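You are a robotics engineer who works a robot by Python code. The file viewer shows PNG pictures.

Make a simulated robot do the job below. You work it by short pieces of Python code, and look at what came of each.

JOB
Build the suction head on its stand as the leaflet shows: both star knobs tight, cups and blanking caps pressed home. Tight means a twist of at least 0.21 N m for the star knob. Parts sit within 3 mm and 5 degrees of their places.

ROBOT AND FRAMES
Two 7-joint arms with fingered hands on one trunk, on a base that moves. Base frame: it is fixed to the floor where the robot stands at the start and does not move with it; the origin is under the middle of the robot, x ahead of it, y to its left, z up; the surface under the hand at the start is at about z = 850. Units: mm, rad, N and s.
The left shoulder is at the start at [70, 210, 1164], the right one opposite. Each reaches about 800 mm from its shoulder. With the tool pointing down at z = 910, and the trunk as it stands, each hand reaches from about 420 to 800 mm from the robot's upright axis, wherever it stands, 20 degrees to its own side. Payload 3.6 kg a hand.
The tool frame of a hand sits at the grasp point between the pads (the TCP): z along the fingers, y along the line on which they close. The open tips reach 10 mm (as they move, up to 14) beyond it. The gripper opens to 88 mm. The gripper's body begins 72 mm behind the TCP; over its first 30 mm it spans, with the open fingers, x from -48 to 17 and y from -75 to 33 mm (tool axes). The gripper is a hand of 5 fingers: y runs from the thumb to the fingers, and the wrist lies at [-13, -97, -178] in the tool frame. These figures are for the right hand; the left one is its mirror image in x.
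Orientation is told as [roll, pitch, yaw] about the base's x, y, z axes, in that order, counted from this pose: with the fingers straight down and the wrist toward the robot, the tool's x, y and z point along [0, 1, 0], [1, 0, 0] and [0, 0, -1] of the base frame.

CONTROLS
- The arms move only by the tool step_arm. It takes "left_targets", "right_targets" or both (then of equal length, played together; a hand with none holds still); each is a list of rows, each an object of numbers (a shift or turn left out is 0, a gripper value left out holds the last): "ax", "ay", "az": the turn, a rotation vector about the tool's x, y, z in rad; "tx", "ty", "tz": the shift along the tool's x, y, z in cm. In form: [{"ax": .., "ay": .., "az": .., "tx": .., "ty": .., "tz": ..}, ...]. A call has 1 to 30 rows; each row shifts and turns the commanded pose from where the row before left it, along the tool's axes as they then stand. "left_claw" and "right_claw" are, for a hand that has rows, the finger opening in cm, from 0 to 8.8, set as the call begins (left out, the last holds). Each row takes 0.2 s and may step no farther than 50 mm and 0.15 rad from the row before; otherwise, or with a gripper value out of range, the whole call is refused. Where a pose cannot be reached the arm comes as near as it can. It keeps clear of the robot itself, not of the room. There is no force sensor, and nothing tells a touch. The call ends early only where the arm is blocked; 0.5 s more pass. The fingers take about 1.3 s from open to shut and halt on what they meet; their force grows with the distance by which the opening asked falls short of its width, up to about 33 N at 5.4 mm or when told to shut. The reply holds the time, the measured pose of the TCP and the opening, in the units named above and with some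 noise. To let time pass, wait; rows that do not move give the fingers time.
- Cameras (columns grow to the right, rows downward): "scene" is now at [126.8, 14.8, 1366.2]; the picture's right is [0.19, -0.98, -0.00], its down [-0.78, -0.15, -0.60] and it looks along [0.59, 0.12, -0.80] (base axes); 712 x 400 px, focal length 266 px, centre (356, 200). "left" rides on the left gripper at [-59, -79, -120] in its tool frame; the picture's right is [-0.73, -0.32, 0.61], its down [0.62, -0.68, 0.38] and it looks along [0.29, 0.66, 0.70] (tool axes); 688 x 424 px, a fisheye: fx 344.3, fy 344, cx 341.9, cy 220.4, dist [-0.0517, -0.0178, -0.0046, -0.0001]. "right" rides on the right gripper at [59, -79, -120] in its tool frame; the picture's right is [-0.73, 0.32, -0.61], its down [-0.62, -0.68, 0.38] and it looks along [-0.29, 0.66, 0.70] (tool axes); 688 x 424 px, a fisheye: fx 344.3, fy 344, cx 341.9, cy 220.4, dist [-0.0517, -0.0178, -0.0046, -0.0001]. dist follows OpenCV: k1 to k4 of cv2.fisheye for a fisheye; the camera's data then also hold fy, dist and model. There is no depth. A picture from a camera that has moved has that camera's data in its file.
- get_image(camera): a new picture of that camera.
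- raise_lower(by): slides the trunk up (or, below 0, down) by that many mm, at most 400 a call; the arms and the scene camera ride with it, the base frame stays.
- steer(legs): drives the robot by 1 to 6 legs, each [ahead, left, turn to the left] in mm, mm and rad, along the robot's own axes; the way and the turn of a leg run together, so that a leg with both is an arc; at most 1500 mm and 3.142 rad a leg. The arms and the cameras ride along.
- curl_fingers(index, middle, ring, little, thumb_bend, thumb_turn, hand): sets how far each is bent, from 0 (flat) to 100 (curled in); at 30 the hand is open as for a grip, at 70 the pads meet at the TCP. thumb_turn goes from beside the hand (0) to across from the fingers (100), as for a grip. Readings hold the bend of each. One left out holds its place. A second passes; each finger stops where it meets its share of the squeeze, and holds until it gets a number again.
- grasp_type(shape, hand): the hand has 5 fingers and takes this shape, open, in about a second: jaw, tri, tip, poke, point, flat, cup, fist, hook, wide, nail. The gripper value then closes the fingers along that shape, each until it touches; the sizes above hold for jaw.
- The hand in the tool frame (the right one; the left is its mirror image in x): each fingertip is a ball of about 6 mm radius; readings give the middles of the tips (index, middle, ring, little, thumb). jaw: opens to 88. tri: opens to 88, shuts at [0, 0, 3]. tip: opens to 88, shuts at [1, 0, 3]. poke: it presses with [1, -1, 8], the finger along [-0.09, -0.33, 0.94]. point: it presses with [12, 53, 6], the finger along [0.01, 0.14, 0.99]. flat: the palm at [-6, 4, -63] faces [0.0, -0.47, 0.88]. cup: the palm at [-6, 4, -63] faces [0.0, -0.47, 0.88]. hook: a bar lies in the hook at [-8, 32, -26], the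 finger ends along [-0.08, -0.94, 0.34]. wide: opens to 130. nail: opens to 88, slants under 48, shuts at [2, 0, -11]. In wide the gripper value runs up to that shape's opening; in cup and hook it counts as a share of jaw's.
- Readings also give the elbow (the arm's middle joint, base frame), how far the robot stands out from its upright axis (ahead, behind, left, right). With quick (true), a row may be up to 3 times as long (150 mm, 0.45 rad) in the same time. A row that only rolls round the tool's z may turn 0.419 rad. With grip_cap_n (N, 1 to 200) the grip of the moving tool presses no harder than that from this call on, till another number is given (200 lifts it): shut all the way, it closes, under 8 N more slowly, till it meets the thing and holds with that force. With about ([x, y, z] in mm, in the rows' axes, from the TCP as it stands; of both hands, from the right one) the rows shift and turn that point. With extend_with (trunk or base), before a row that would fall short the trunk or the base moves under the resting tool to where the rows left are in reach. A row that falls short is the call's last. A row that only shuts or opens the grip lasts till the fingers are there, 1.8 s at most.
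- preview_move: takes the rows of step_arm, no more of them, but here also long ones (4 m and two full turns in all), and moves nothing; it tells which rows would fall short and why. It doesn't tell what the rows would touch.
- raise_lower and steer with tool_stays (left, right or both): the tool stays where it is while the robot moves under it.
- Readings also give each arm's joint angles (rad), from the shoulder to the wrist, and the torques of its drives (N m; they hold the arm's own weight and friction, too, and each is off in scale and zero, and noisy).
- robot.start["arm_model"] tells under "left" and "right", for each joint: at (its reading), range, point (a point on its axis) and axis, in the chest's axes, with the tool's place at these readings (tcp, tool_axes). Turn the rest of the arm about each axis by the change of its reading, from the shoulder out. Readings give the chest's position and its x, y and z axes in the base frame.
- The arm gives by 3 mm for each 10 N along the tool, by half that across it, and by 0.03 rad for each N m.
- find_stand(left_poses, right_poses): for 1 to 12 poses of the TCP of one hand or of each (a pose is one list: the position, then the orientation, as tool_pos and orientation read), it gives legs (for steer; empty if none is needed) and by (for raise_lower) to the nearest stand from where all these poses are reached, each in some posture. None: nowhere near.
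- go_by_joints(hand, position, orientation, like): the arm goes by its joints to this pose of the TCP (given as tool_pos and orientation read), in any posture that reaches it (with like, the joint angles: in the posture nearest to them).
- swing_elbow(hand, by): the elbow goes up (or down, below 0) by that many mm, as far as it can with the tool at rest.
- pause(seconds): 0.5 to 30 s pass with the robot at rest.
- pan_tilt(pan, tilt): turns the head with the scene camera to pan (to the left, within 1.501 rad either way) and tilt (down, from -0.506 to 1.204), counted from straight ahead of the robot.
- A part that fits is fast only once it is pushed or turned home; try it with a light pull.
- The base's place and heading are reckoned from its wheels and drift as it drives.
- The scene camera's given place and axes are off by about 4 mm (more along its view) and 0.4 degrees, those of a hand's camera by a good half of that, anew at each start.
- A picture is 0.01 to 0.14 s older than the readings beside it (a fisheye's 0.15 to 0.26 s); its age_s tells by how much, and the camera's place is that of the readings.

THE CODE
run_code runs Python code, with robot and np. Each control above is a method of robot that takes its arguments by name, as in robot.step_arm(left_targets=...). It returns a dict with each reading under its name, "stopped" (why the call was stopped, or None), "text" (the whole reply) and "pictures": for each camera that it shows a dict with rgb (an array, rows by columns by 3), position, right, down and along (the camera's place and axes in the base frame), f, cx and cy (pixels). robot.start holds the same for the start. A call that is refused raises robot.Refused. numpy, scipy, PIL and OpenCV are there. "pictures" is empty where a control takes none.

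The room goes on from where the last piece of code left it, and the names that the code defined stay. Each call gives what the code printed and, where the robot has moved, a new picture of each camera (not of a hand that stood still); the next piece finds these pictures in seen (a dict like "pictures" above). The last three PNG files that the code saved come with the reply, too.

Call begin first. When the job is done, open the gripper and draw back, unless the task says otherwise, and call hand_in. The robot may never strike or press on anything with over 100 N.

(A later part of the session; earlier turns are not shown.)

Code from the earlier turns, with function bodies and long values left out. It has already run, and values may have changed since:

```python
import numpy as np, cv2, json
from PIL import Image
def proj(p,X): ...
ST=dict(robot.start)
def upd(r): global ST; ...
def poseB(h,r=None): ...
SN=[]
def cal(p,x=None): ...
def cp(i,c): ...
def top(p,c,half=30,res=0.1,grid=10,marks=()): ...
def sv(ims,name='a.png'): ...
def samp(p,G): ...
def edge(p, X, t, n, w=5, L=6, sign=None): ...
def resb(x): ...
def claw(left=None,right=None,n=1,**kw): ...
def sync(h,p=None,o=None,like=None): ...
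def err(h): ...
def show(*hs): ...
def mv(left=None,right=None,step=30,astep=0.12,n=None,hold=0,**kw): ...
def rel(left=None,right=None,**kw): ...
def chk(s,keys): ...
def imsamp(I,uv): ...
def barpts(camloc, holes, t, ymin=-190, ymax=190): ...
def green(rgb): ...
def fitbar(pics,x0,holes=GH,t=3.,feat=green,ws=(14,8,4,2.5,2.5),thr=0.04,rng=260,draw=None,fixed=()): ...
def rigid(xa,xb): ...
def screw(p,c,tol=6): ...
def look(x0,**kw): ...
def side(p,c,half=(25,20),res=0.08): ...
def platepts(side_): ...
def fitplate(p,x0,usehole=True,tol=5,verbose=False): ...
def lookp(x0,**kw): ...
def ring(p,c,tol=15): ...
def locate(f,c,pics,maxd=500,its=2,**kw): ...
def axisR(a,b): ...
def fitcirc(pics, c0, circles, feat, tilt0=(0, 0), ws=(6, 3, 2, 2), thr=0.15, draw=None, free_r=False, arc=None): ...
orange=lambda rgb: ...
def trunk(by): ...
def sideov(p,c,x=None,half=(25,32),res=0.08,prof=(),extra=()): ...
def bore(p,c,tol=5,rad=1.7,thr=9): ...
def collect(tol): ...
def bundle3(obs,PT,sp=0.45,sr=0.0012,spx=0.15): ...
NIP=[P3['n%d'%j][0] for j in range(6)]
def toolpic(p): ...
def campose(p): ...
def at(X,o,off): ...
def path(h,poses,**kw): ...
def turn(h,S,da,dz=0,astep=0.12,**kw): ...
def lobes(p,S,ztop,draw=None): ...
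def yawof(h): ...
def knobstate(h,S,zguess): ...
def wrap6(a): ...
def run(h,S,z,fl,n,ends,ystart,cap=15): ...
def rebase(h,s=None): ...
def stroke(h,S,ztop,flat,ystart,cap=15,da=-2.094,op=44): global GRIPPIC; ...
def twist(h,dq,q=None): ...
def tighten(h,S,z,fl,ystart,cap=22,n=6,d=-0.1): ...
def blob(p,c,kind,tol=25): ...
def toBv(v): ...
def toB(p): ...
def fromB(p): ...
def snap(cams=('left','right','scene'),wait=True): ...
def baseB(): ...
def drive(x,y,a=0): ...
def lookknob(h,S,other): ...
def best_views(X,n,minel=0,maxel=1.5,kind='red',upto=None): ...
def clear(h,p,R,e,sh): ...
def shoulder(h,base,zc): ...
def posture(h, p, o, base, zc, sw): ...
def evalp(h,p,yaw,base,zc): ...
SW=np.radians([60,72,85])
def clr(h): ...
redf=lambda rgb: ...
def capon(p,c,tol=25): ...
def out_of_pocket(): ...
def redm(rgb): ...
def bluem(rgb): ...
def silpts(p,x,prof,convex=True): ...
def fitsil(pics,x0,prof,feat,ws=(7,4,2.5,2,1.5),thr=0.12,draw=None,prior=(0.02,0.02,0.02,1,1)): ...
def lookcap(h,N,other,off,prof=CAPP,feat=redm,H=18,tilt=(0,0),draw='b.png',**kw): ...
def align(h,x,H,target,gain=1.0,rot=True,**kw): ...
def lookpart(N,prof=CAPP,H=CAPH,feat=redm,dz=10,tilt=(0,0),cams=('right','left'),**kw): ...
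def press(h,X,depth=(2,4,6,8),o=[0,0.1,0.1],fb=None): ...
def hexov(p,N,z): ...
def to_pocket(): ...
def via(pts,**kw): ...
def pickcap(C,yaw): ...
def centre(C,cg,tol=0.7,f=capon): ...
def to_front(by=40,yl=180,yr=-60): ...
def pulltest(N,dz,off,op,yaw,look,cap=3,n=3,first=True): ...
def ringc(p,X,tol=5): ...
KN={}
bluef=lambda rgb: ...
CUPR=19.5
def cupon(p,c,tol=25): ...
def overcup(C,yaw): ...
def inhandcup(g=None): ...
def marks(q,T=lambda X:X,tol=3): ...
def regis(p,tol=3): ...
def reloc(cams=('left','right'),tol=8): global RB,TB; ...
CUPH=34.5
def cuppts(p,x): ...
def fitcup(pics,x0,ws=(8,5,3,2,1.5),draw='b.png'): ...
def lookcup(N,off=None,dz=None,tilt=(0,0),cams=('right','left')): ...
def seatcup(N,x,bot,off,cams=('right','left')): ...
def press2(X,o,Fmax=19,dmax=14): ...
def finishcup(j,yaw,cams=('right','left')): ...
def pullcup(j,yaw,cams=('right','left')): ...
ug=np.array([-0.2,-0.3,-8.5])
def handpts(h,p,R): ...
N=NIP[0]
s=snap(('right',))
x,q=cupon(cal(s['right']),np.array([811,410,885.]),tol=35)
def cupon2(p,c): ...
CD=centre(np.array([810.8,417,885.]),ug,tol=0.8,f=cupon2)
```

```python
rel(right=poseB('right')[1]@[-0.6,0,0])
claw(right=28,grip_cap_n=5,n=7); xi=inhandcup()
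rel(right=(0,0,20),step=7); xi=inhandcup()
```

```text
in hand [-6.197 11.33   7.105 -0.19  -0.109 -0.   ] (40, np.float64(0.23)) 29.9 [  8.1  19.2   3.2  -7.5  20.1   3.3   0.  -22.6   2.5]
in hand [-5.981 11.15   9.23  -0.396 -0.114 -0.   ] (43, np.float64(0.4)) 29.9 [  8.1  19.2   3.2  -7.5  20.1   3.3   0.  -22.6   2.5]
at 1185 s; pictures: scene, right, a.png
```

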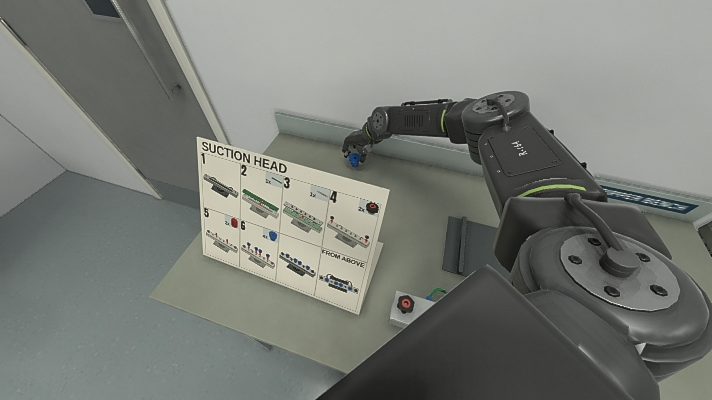

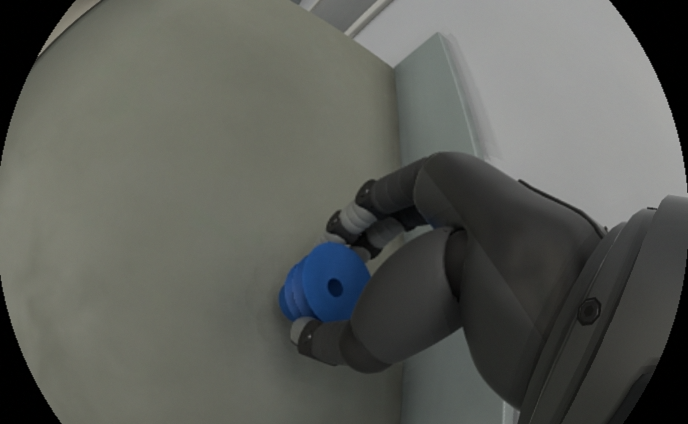

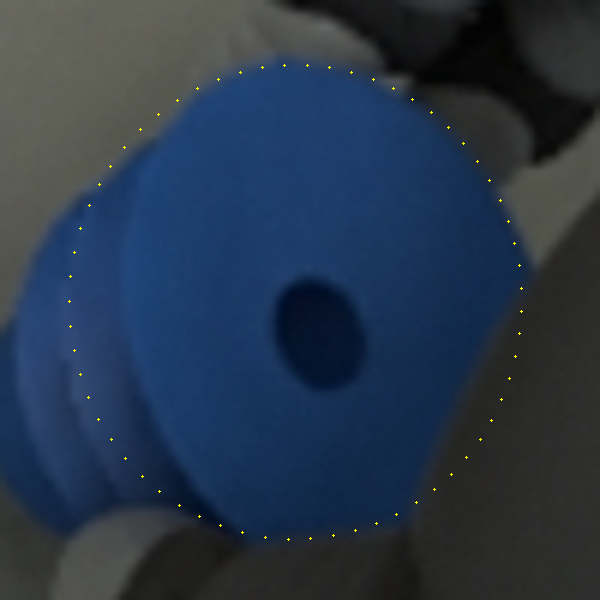

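```python
via([((800,412,960),1.27),((785,410,1020),1.3),((750,405,1140),1.4),((690,400,1230),1.55),((590,410,1260),1.42)])
to_front(110,185,-20); show()
```

```text
[800 412 960] (np.float64(139.0), np.float64(56.0)) [ 1.51  0.98 -1.94  1.18  1.89 -0.54 -0.29]
[ 785  410 1020] (np.float64(128.0), np.float64(72.0)) [ 1.67  1.06 -1.96  1.34  1.8  -0.65 -0.18]
[ 750  405 1140] (np.float64(168.0), np.float64(108.0)) [ 1.96  1.12 -1.96  1.49  1.84 -0.92 -0.17]
[ 690  400 1230] (np.float64(165.0), np.float64(164.0)) [ 2.1   1.13 -1.83  1.62  1.9  -1.14 -0.15]
[ 590  410 1260] (np.float64(132.0), np.float64(233.0)) [ 2.25  1.08 -1.84  1.93  1.76 -1.18  0.37]
base [-72.351 105.851   0.905]
base [-65.241 108.965  -0.014]
(np.float64(71.0), np.float64(458.0))
reloc [0.819 5.172 0.011] 8 max res 1.3
left [ 402.4  182.  1044. ] [ 0.001  0.004 -0.514] err [ 1.4  2.2 -1. ] [ 3.  3. -4.] w 43.6 q [ 1.91  0.74 -2.12  2.2   0.92 -0.86  1.27] elb [ 247.  501. 1337.]
right [ 397.1  -26.3 1040.3] [0.001 0.004 0.193] err [-1.8 -1.1  0.3] [0. 4. 3.] w 26.5 q [ 1.86  0.84 -2.08  2.26  0.85 -1.06  1.46] elb [ 215. -316. 1319.]
at 1205 s; pictures: scene, right, left
```

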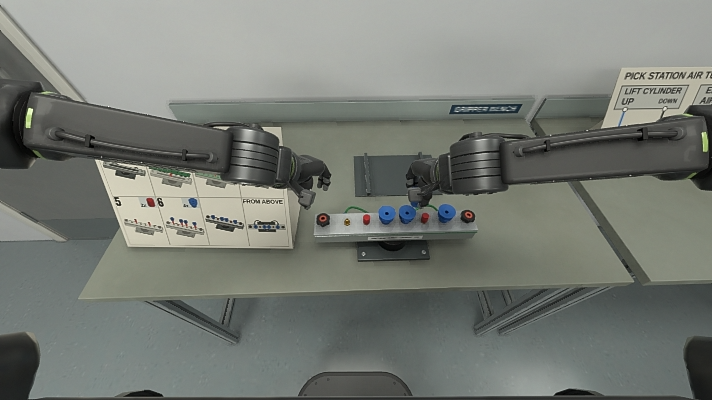

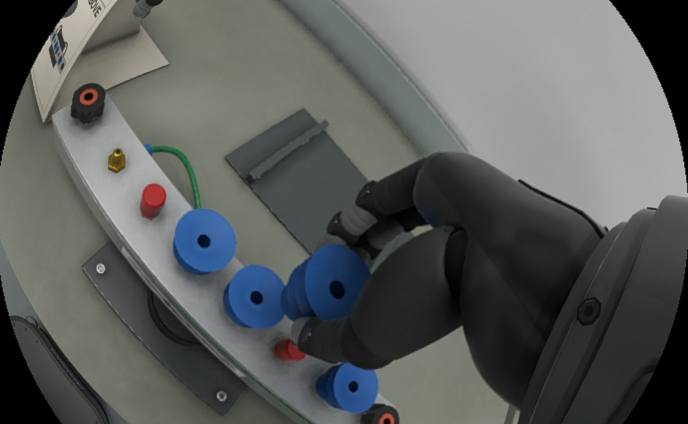

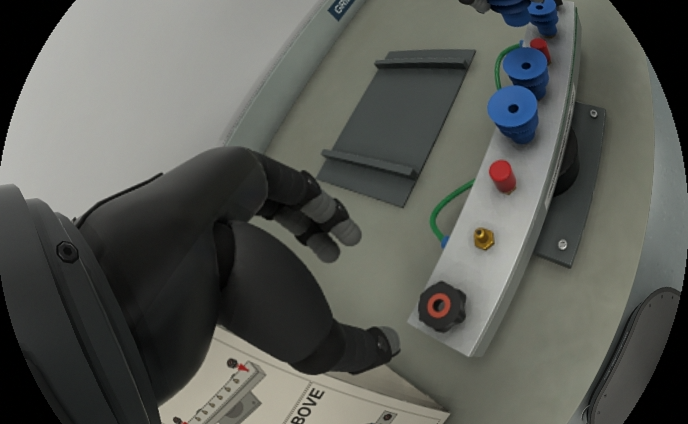

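```python
zc=ST['chest position'][2]
for bx in(-65,-120):
    b=np.array([bx,109,0.])
    for p,o in(((380,200,1045),[0.05,-0.4,-0.55]),((375,235,1025),[0.1,-0.75,-0.6]),((380,245,1005),[0.1,-0.8,-0.6]),((395,246,1007),[0.15,-0.85,-0.7])):
        r=posture('left',np.array(p,float),o,b,zc,SW); print(bx,p,None if r is None else (r[0].round(2),r[1][1].round(0),r[2][1].round(2),[clear('left',p,o,e,shoulder('left',b,zc))[0] for e in r[1]]))
    r=posture('right',N+[0,0,15],[0,0,0.2],b,zc,SW); print(r[0],r[2][1].round(2))
```

```text
-65 (380, 200, 1045) (array([0.08, 0.08, 0.08]), array([ 209.,  550., 1291.]), array([ 1.76,  0.93, -2.2 ,  2.44,  0.07, -0.92,  1.64]), [np.float64(89.0), np.float64(89.0), np.float64(89.0)])
-65 (375, 235, 1025) (array([0.03, 0.12, 0.12]), array([ 151.,  588., 1231.]), array([ 1.42,  1.14, -2.2 ,  2.39, -0.79, -0.89,  1.93]), [np.float64(71.0), np.float64(71.0), np.float64(71.0)])
-65 (380, 245, 1005) (array([0.09, 0.21, 0.21]), array([ 141.,  590., 1211.]), array([ 1.26,  1.16, -2.11,  2.3 , -0.97, -0.87,  2.03]), [np.float64(55.0), np.float64(55.0), np.float64(55.0)])
-65 (395, 246, 1007) (array([0.13, 0.3 , 0.3 ]), array([ 139.,  590., 1208.]), array([ 1.22,  1.16, -2.05,  2.22, -1.12, -0.78,  2.14]), [np.float64(43.0), np.float64(43.0), np.float64(43.0)])
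[0.364 0.243 0.119] [ 1.62  0.33 -2.04  1.98  0.73 -1.17  1.76]
-120 (380, 200, 1045) (array([0.18, 0.27, 0.27]), array([ 164.,  540., 1291.]), array([ 1.74,  0.88, -2.14,  2.24,  0.16, -0.78,  1.58]), [np.float64(89.0), np.float64(89.0), np.float64(89.0)])
-120 (375, 235, 1025) (array([0.11, 0.3 , 0.3 ]), array([ 120.,  575., 1236.]), array([ 1.46,  1.06, -2.15,  2.22, -0.73, -0.79,  2.01]), [np.float64(71.0), np.float64(71.0), np.float64(71.0)])
-120 (380, 245, 1005) (array([0.15, 0.38, 0.38]), array([ 113.,  576., 1216.]), array([ 1.33,  1.07, -2.08,  2.13, -0.92, -0.78,  2.12]), [np.float64(55.0), np.float64(55.0), np.float64(55.0)])
-120 (395, 246, 1007) (array([0.19, 0.46, 0.46]), array([ 113.,  575., 1212.]), array([ 1.3 ,  1.07, -2.04,  2.05, -1.09, -0.71,  2.25]), [np.float64(43.0), np.float64(43.0), np.float64(43.0)])
[0.382 0.358 0.234] [ 1.61  0.32 -2.01  1.78  0.8  -1.06  1.6 ]
at 1205 s; pictures: none, as the robot has not moved
```

```python
drive(-115,109,0)
mv(left=((395,185,1045),[0,0,-0.5]),right=((400,0,1045),[0,0,0.2]),step=20); reloc()
mv(left=((380,205,1045),[0.05,-0.4,-0.55]),step=20); print(clr('left'))
mv(left=((372,235,1025),[0.1,-0.75,-0.6]),step=20); print(clr('left'))
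mv(left=((378,243,1007),[0.1,-0.8,-0.6]),step=15); print(clr('left'))
s=snap(); rebase('left',s); show()
q=regis(s['left']); print(q['n'],q.get('d'))
```

```text
base [-115.458  112.15     0.001]
reloc [-0.193  0.476  0.002] 7 max res 0.7
(np.float64(88.0), np.float64(499.0))
(np.float64(77.0), np.float64(526.0))
(np.float64(61.0), np.float64(519.0))
left [ 375.9  242.  1007.4] [ 0.106 -0.798 -0.603] err [-1.4  0.8 -0.8] [ 1. -1.  2.] w 43.6 q [ 1.16  1.12 -1.88  2.19 -0.88 -0.74  1.99] elb [ 100.  583. 1197.]
right [ 398.7   -2.7 1046.2] [-0.001  0.     0.198] err [-1.5 -2.2  1.2] [-1. -0. -0.] w 27.4 q [ 1.85  0.73 -2.05  2.06  0.94 -1.    1.39] elb [ 195. -284. 1323.]
2 [ 0.223  0.473 -0.313 -0.     0.     0.   ]
at 1215 s; pictures: scene, right, left
```

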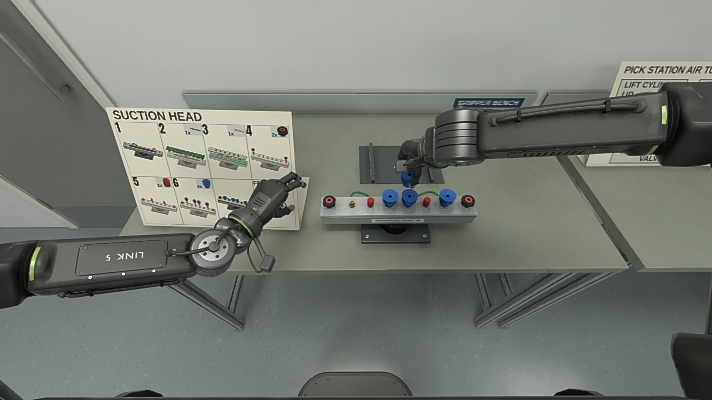

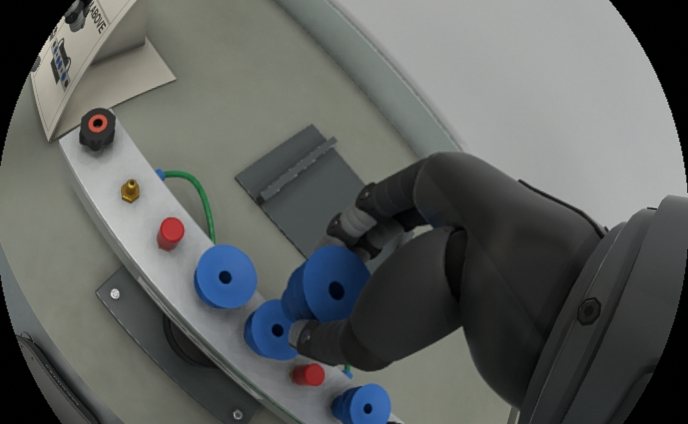

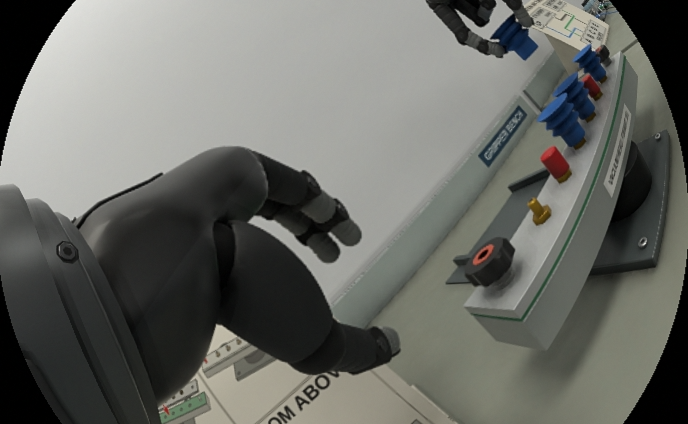

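```python
N=NIP[0]; g=np.array([-1.0,0,-10.])
mv(right=at(N+[0,0,CUPH+55],[0,0,0.15],g),step=20)
mv(right=at(N+[0,0,CUPH+14],[0,0,0.15],g),step=10); print(clr('right'))
x,bot,off=lookcup(N,g)
```

```text
(np.float64(112.0), np.float64(453.0))
top-nip [-0.02 -0.69 48.77] bot-nip [-0.35 -0.67 14.27] tilt [0.001 0.009] ([44, 26, 39, 31], np.float64(0.15)) [2, 2] in hand [-1.  -0.5 -9.2]
at 1220 s; pictures: scene, right, b.png, a.png
```

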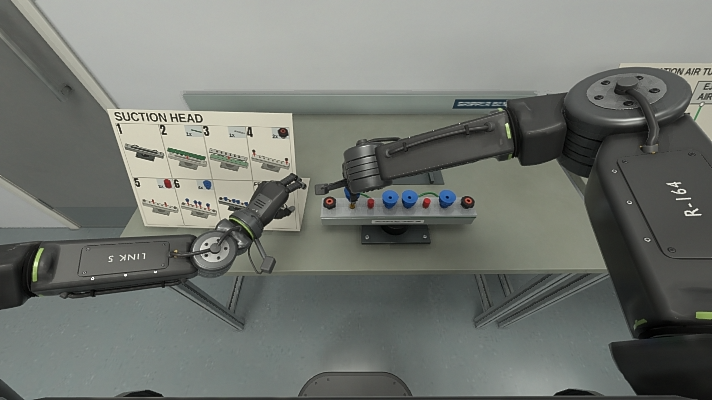

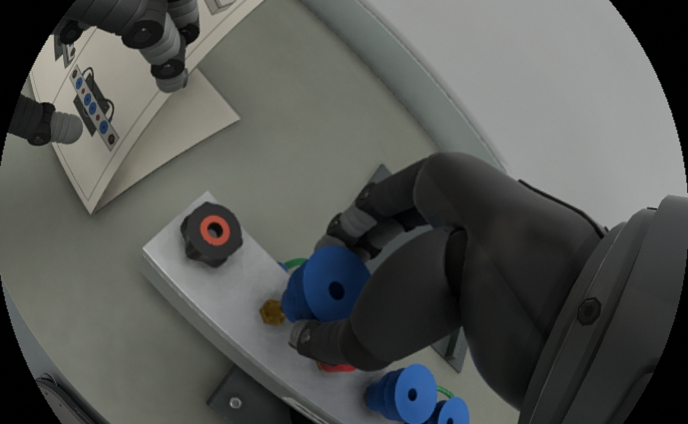

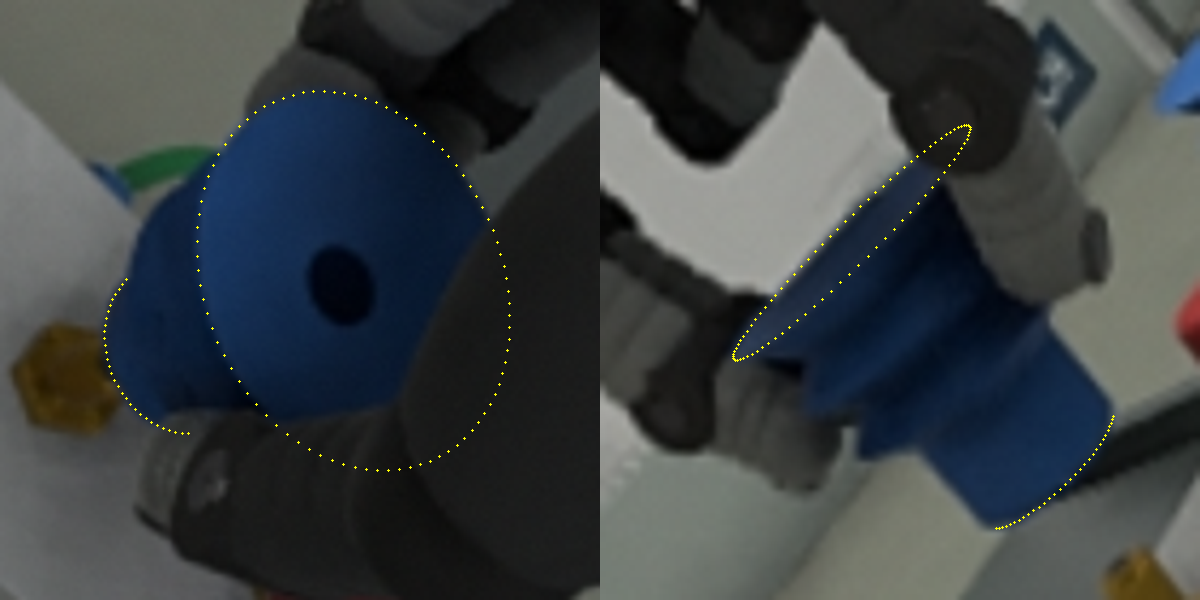

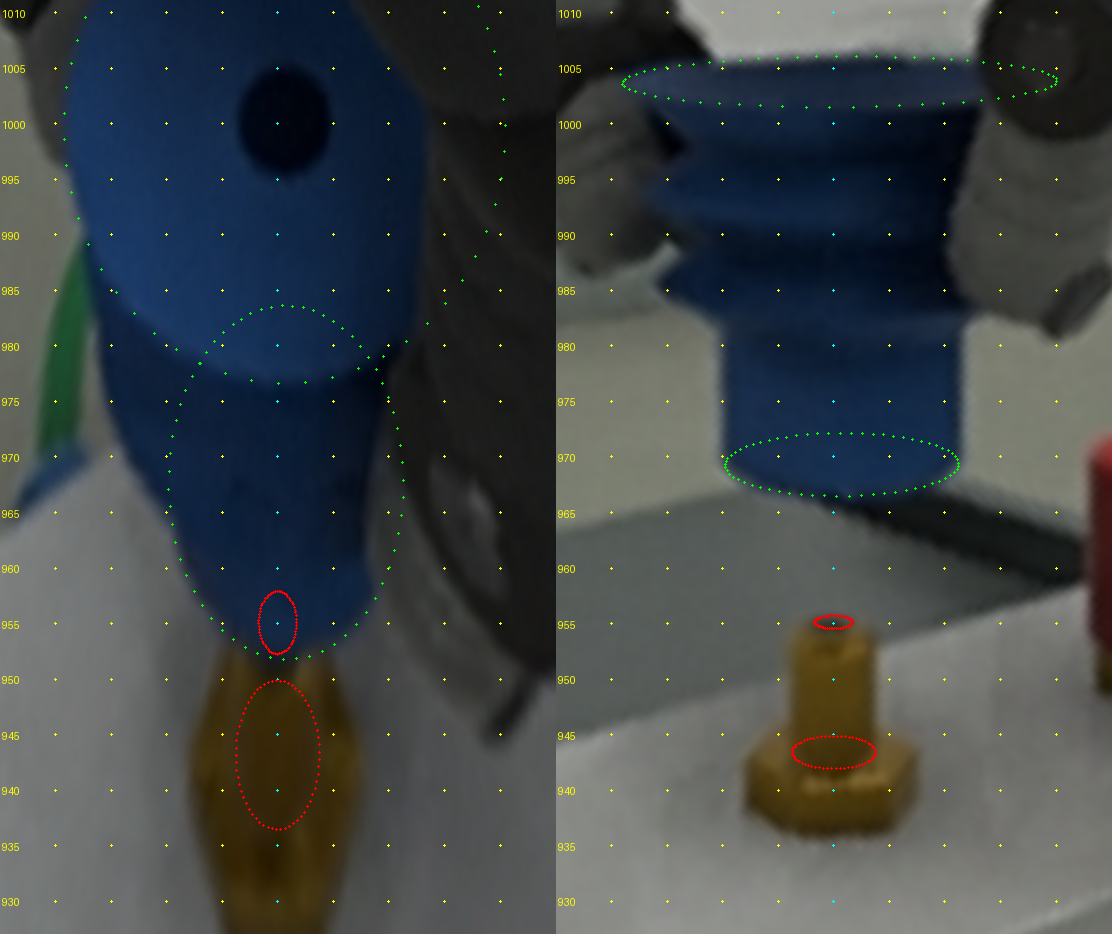

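```python
x,bot,off=seatcup(N,x,bot,off)
```

```text
top-nip [ 0.24 -0.81 40.46] bot-nip [-0.06 -0.78  5.96] tilt [0.001 0.009] ([45, 26, 27, 31], np.float64(0.11)) [2, 2] in hand [ -1.9  -0.2 -10.1]
top-nip [ 0.32  0.05 36.82] bot-nip [-0.01  0.17  2.32] tilt [0.003 0.01 ] ([47, 27, 24, 31], np.float64(0.14)) [2, 2] in hand [-3.1 -0.4 -8.5]
top-nip [-0.37 -0.1  29.34] bot-nip [-0.57  0.44 -5.16] tilt [0.016 0.006] ([45, 26, 40, 31], np.float64(0.15)) [2, 2] in hand [-1.9 -0.6 -8.8]
[-0.7 -0.4  2.8] 24.4
top-nip [ 0.88 -1.   23.89] bot-nip [ -0.21   0.55 -10.56] tilt [0.045 0.032] ([40, 26, 41, 31], np.float64(0.06)) [2, 2] in hand [-4.3 -0.8 -7.9]
[ 1.1 -0.6  1.8] 25.1
at 1226 s; pictures: scene, right, b.png, a.png
```

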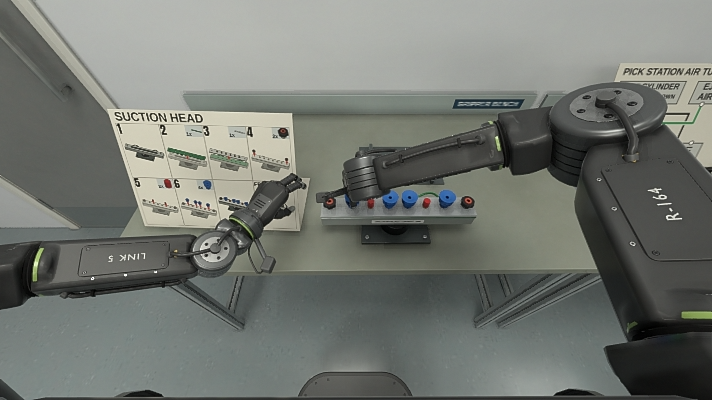

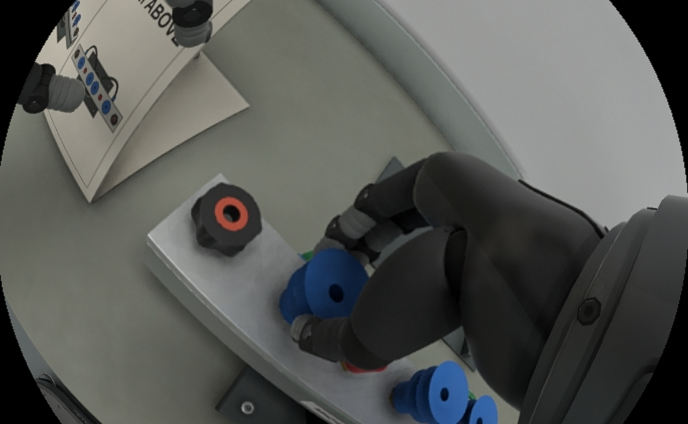

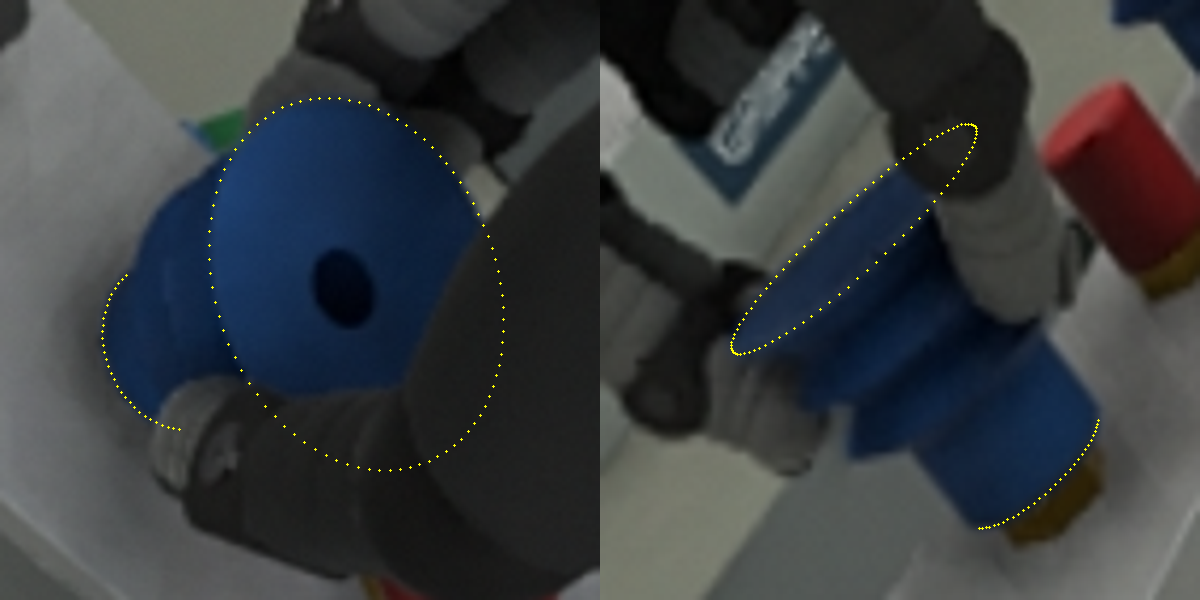

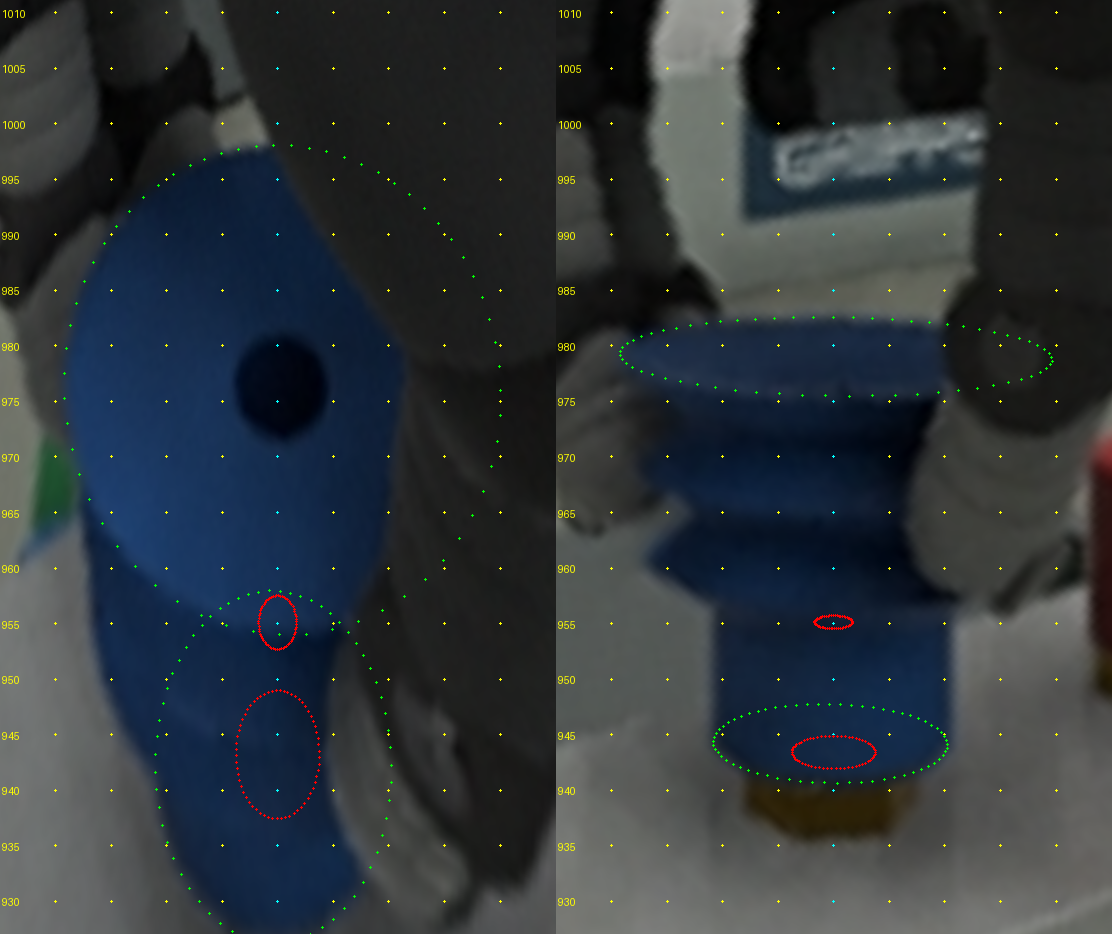

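```python
x,bot,off=finishcup(0,0.15)
```

```text
top-nip [-0.19  0.12 23.58] bot-nip [ -0.3    0.17 -10.92] tilt [0.002 0.003] ([86, 27, 76, 31], np.float64(0.11)) [2, 2] in hand [ 0.3  1.1 27.6]
 d 2 err [ 1.6 -0.5  2.2] tip-X [ 3.2 -0.7 -1.2] F [-3. -1. -0.]
 d 4 err [ 2.1 -1.4  2.9] tip-X [ 2.2 -1.4 -1.1] F [-3. -1. -5.]
 d 6 err [ 2.4 -1.2  4.8] tip-X [ 0.9 -0.7 -1. ] F [-5. -1. -7.]
 d 8 err [ 2.6 -1.2  6.8] tip-X [ 1.  -0.6 -1. ] F [ -4.  -0. -14.]
 d 10 err [ 2.5 -1.3  8.7] tip-X [ 1.  -0.7 -1.1] F [ -3.   1. -19.]
top-nip [-0.18  0.3  23.72] bot-nip [ -0.33   0.44 -10.78] tilt [0.004 0.004] ([88, 17, 82, 31], np.float64(0.12)) [2, 2] in hand [ 2.4 -0.4 37.9]
at 1242 s; pictures: scene, right, b.png, a.png
```

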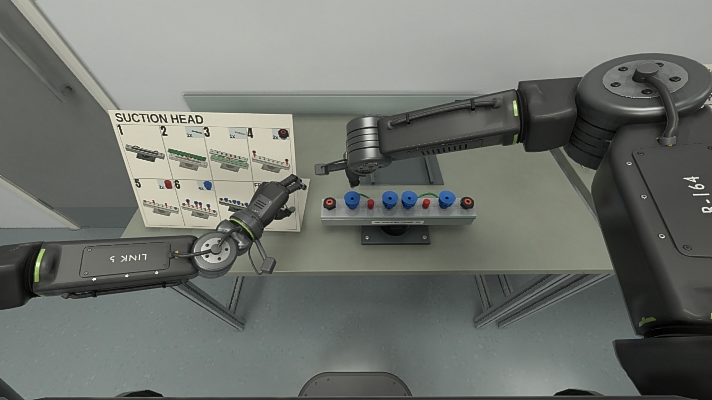

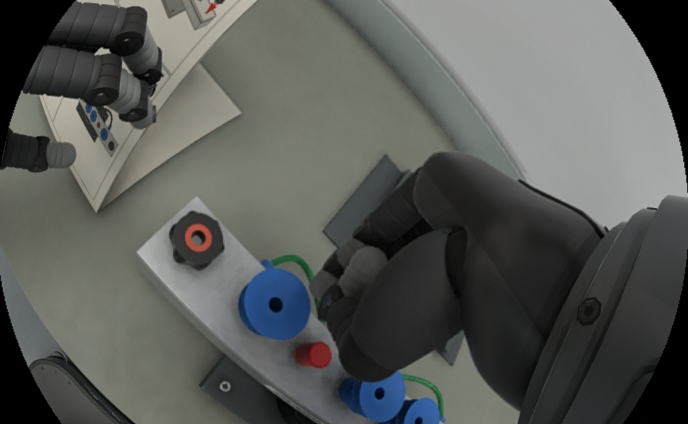

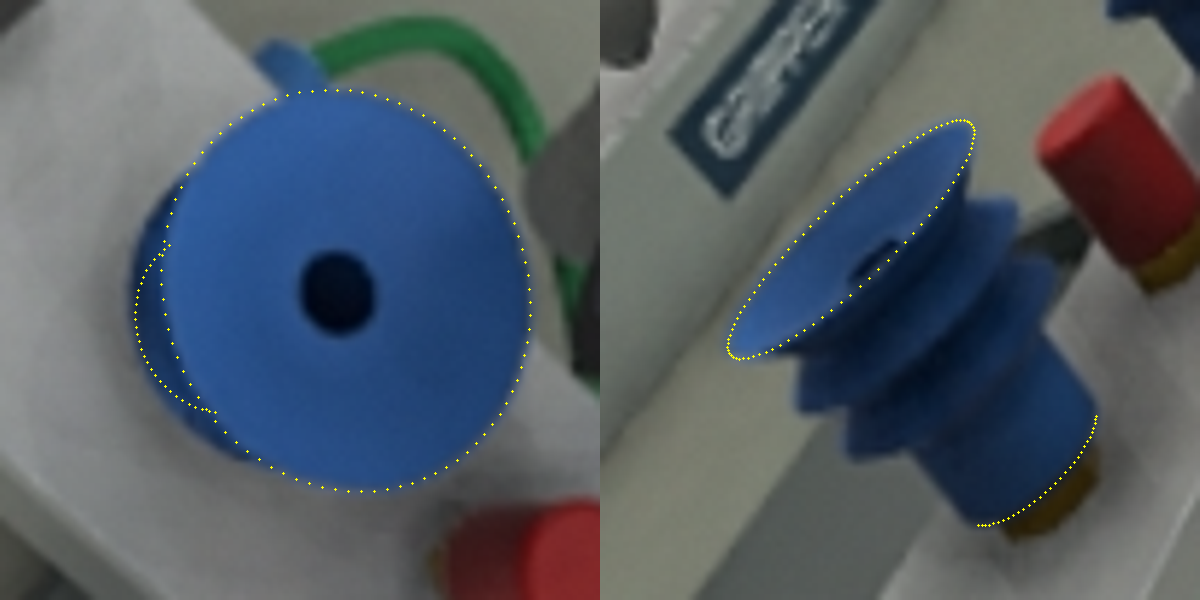

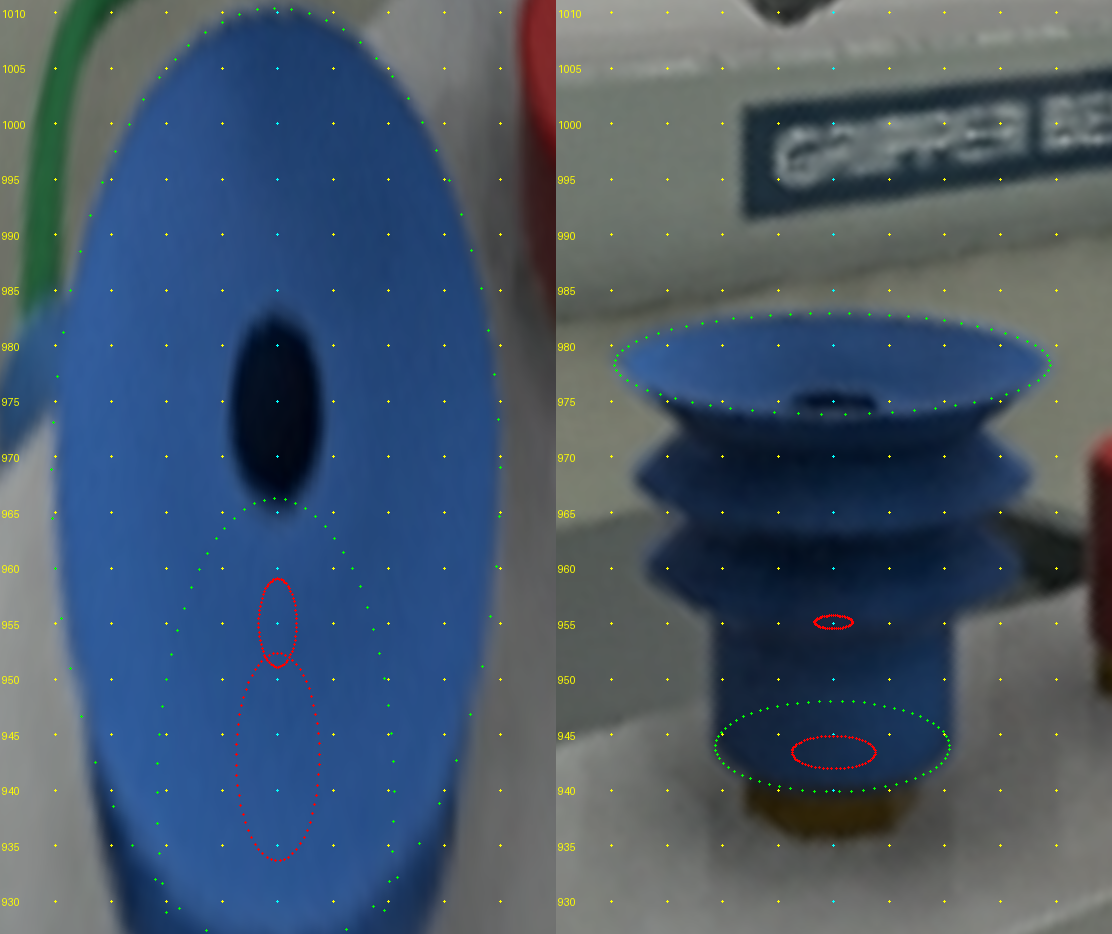

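```python
x,bot,off=pullcup(0,0.15)
```

```text
29.3 [  7.   19.4   3.5  -8.5  19.8   3.5  -0.4 -23.5   2. ]
top-nip [-0.21  0.27 23.84] bot-nip [ -0.4    0.4  -10.66] tilt [0.004 0.006] ([45, 29, 48, 31], np.float64(0.1)) [2, 2] in hand [ 0.7  0.5 -9.1]
top-nip [-0.22  0.24 23.87] bot-nip [ -0.47   0.29 -10.63] tilt [0.001 0.007] ([49, 29, 48, 31], np.float64(0.14)) [2, 2] in hand [ 0.7  0.6 -8.7]
  hand rose 0.5 F [-0.4  0.4  1.6] 29.2
top-nip [-0.3   0.27 23.83] bot-nip [ -0.46   0.33 -10.66] tilt [0.002 0.005] ([49, 30, 49, 31], np.float64(0.1)) [2, 2] in hand [-0.6 -0.2 -7.5]
  hand rose 1.6 F [-0.4 -0.6  4.5] 29.1
top-nip [-0.16  0.38 23.74] bot-nip [ -0.31   0.46 -10.76] tilt [0.002 0.004] ([88, 26, 77, 31], np.float64(0.11)) [2, 2] in hand [ 0.5  0.9 33.4]
at 1258 s; pictures: scene, right, b.png, a.png
```

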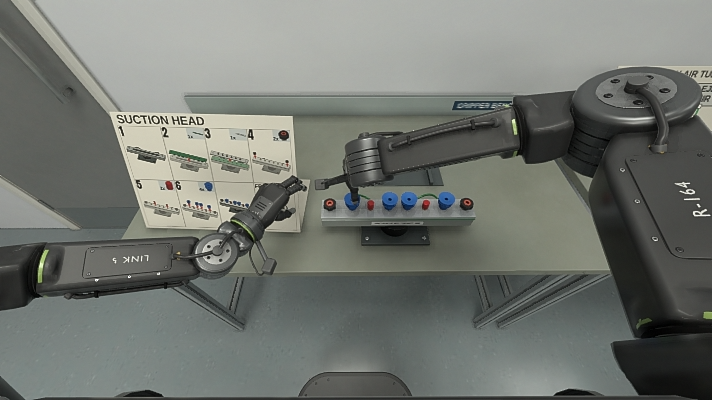

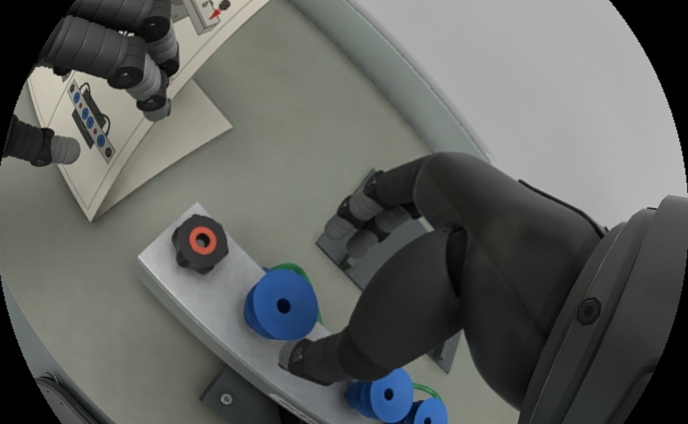

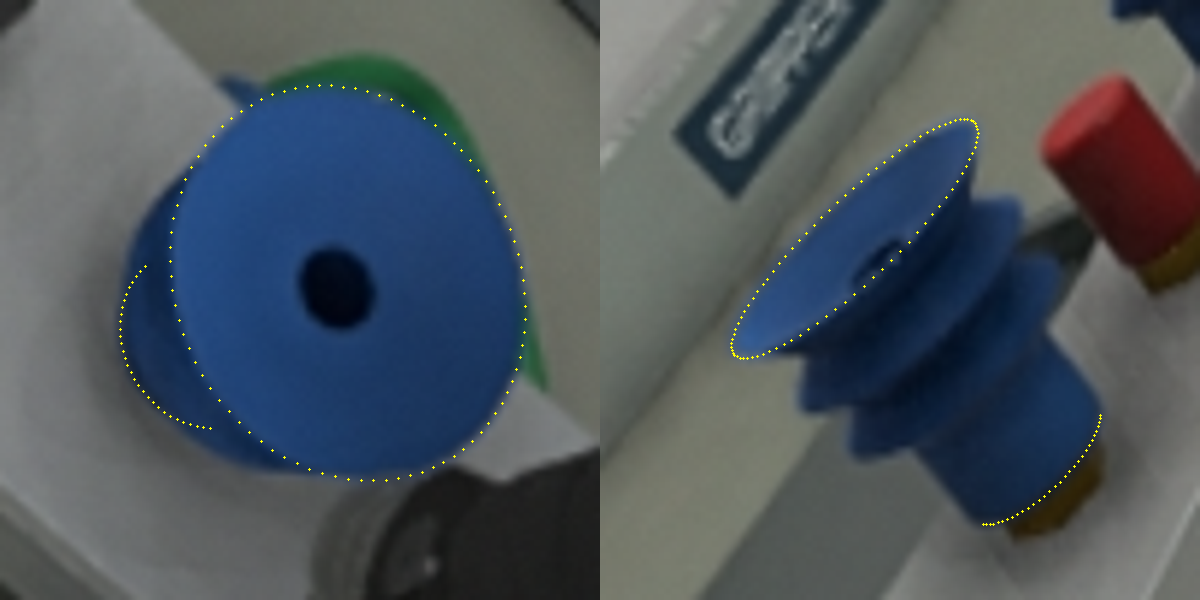

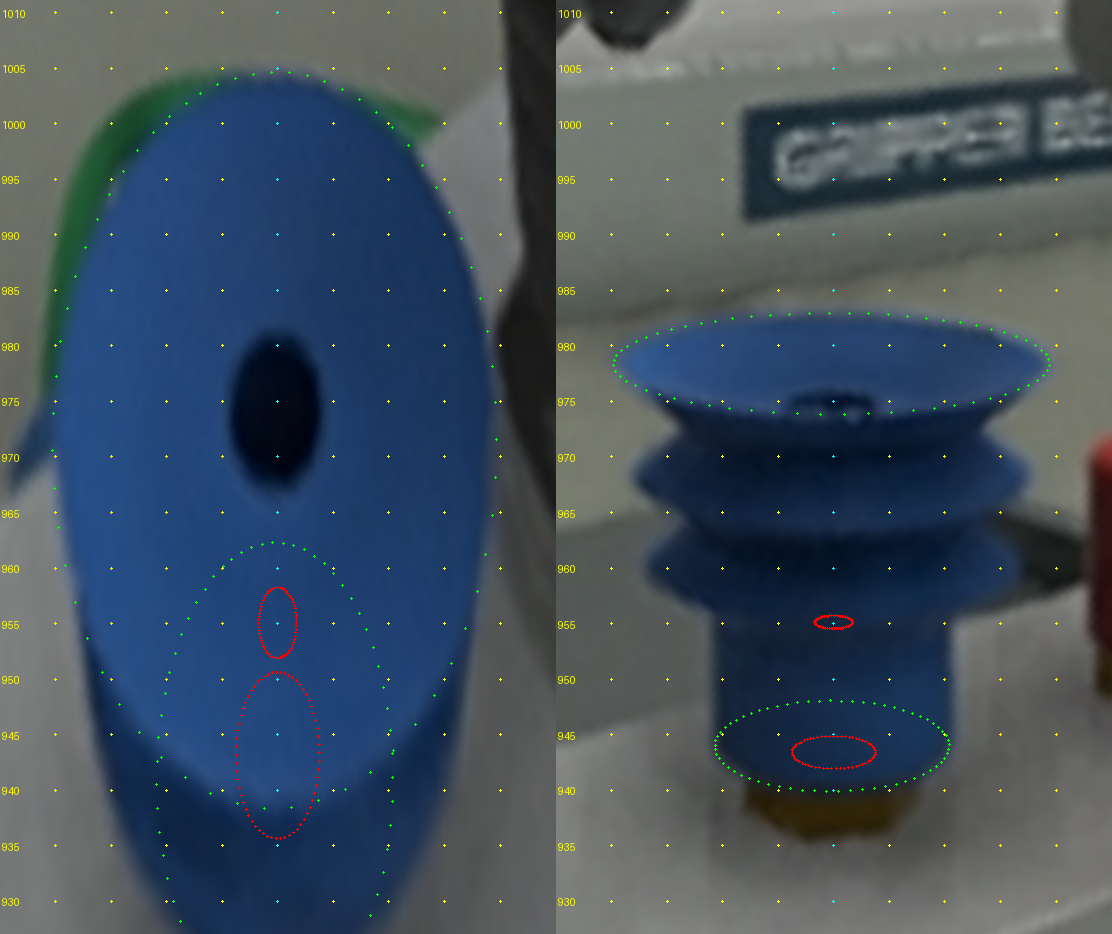

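```python
mv(right=((410,100,1070),[0,0,0.15]),step=20)
mv(right=((420,-130,1075),[0,0,0.1]),step=25)
s1=snap(); 
def planeview(p,c,ex,ey,w,h,res):
    u=(np.arange(int(w/res))-w/res/2)*res; v=(np.arange(int(h/res))-h/res/2)*res
    X=np.array(c,float)+u[None,:,None]*np.array(ex,float)+v[:,None,None]*np.array(ey,float)
    uv=proj(p,X.reshape(-1,3)).reshape(len(v),len(u),2).astype(np.float32)
    import cv2
    return cv2.remap(p['rgb'],uv[...,0],uv[...,1],cv2.INTER_CUBIC)
mv(left=((345,215,1010),[0.1,-0.8,-0.55]),step=15)
mv(left=((325,150,1010),[0.1,-0.8,-0.5]),step=15); s2=snap(('left',)); show('left')
A=planeview(cal(s2['left']),[400,6,950],[0,-1,0],[0,0,-1],420,110,0.3)
Image.fromarray(A).save('a.png')
B=planeview(cal(s1['right']),[400,6,961],[0,-1,0],[-1,0,0],420,110,0.3); Image.fromarray(B).save('b.png')
```

```text
left [ 326.3  151.8 1009.3] [ 0.091 -0.801 -0.491] err [ 1.3  1.8 -0.7] [-6.  2.  2.] w 43.6 q [ 1.01  0.8  -1.87  2.3  -0.73 -1.21  1.7 ] elb [ 151.  523. 1149.]
at 1267 s; pictures: scene, right, left, a.png, b.png
```

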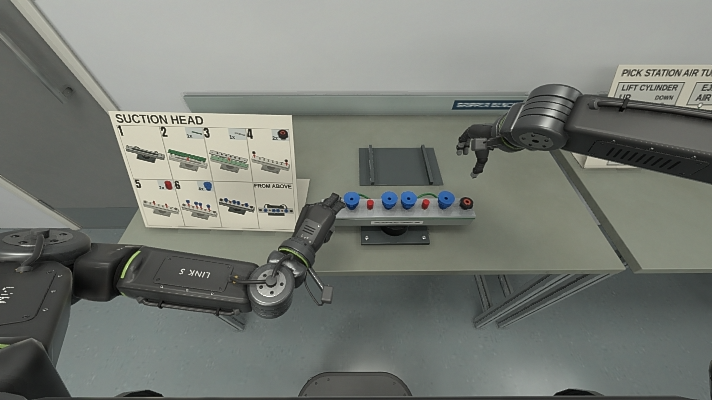

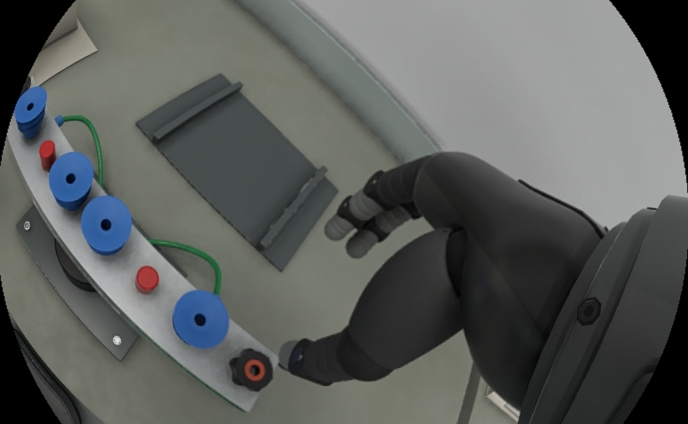

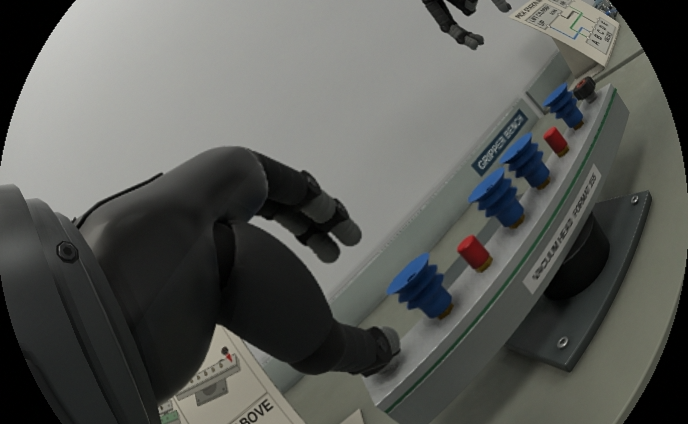

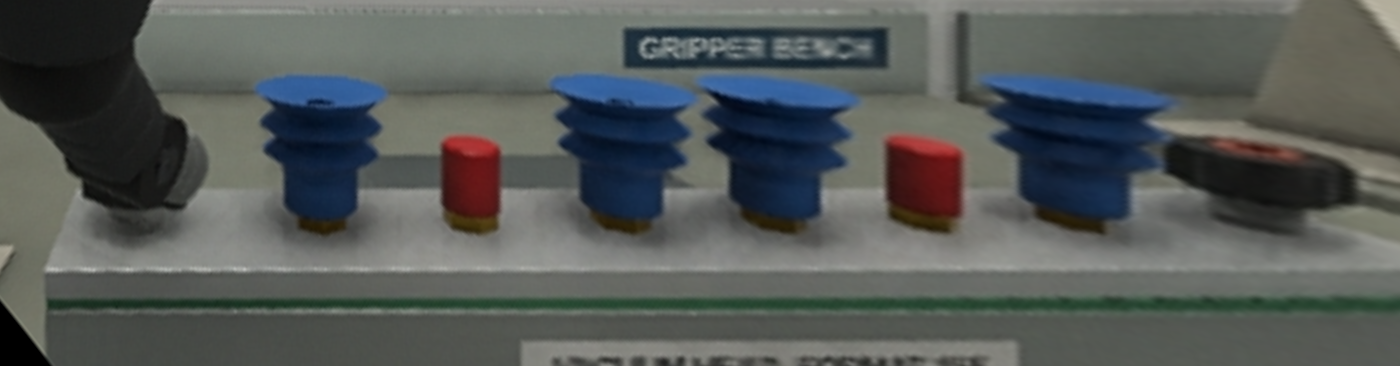

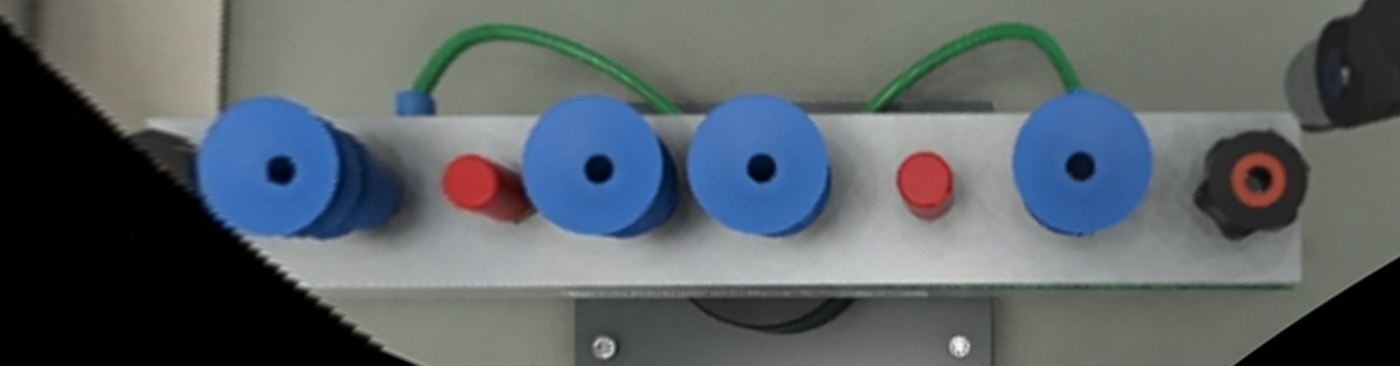

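```python
for k,S in KN.items():
    last=-99; out=[]
    for i,s in enumerate(SN):
        t=s['st'].get('time_s',0)
        if t<500 or t-last<22: continue
        for c in('left','right'):
            if c in s and 'cam' in s[c]:
                p=cal(s[c]); D=p['position']-S
                if np.linalg.norm(D)<260 and D[2]>100:
                    try:
                        h=ringc(p,S,3)
                        if h:
                            l=lobes(p,h[0],961.)
                            if l[2]>70 and l[3]<0.25: out.append((round(t),c[0],round(np.degrees(l[0])))); last=t; break
                    except Exception as e: pass
    print(k,out)
mv(left=((335,205,1045),[0.1,-0.7,-0.5]),step=20)
mv(left=((330,250,1110),[0,-0.35,-0.4]),right=((350,-130,1130),[0,0,0.15]),step=25); print(clr('left'))
claw(left=70,right=70,grip_cap_n=200,n=4)
drive(-190,60,0); upd(robot.pan_tilt(pan=0,tilt=0.85)); show()
s=snap(('scene',)); Image.fromarray(s['scene']['rgb'][60:320,90:560]).resize((1410,780),Image.BICUBIC).save('a.png')
```

```text
L [(500, 'l', 20), (524, 'l', 19), (546, 'l', 18), (569, 'l', 20), (593, 'l', 20), (615, 'l', 21), (638, 'l', 22), (664, 'l', 38), (755, 'l', 27), (780, 'l', 27), (860, 'l', 28), (882, 'l', 28), (1011, 'l', 28), (1034, 'l', 28), (1108, 'l', 29), (1134, 'l', 28), (1208, 'l', 27), (1230, 'r', 28), (1252, 'r', 28)]
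R [(685, 'r', 14), (752, 'r', 15), (784, 'r', 12), (931, 'r', 14), (983, 'r', 28), (1006, 'r', 14), (1263, 'r', 14)]
!! off left [  5.  -20.7 -31.4] [-0.044 -0.176 -0.027] ['left hand out of reach, approached as far as the arm can: row 3 (row 3: joint 4 at its end (1 is at the shoulder); short by 21.0 mm and 0.087 rad)', "left joints allow a turn about the tool's z of: [0.873, 0.0]", "right joints allow a turn about the tool's z of: [1.571, -2.094]"]
Traceback (most recent call last):
  File "code140", line 19, in <module>
    mv(left=((330,250,1110),[0,-0.35,-0.4]),right=((350,-130,1130),[0,0,0.15]),step=25); print(clr('left'))
    ~~^^^^^^^^^^^^^^^^^^^^^^^^^^^^^^^^^^^^^^^^^^^^^^^^^^^^^^^^^^^^^^^^^^^^^^^^^^^^^^^^^
  File "code19", line 24, in mv
    print('!! off',h,e.round(1),an.round(3),[l for l in r['text'].split('\n') if ':' not in l[:30] or 'short' in l]); raise RuntimeError('off target')
                                                                                                                      ^^^^^^^^^^^^^^^^^^^^^^^^^^^^^^^^
RuntimeError: off target
at 1270 s; pictures: scene, right, left
```

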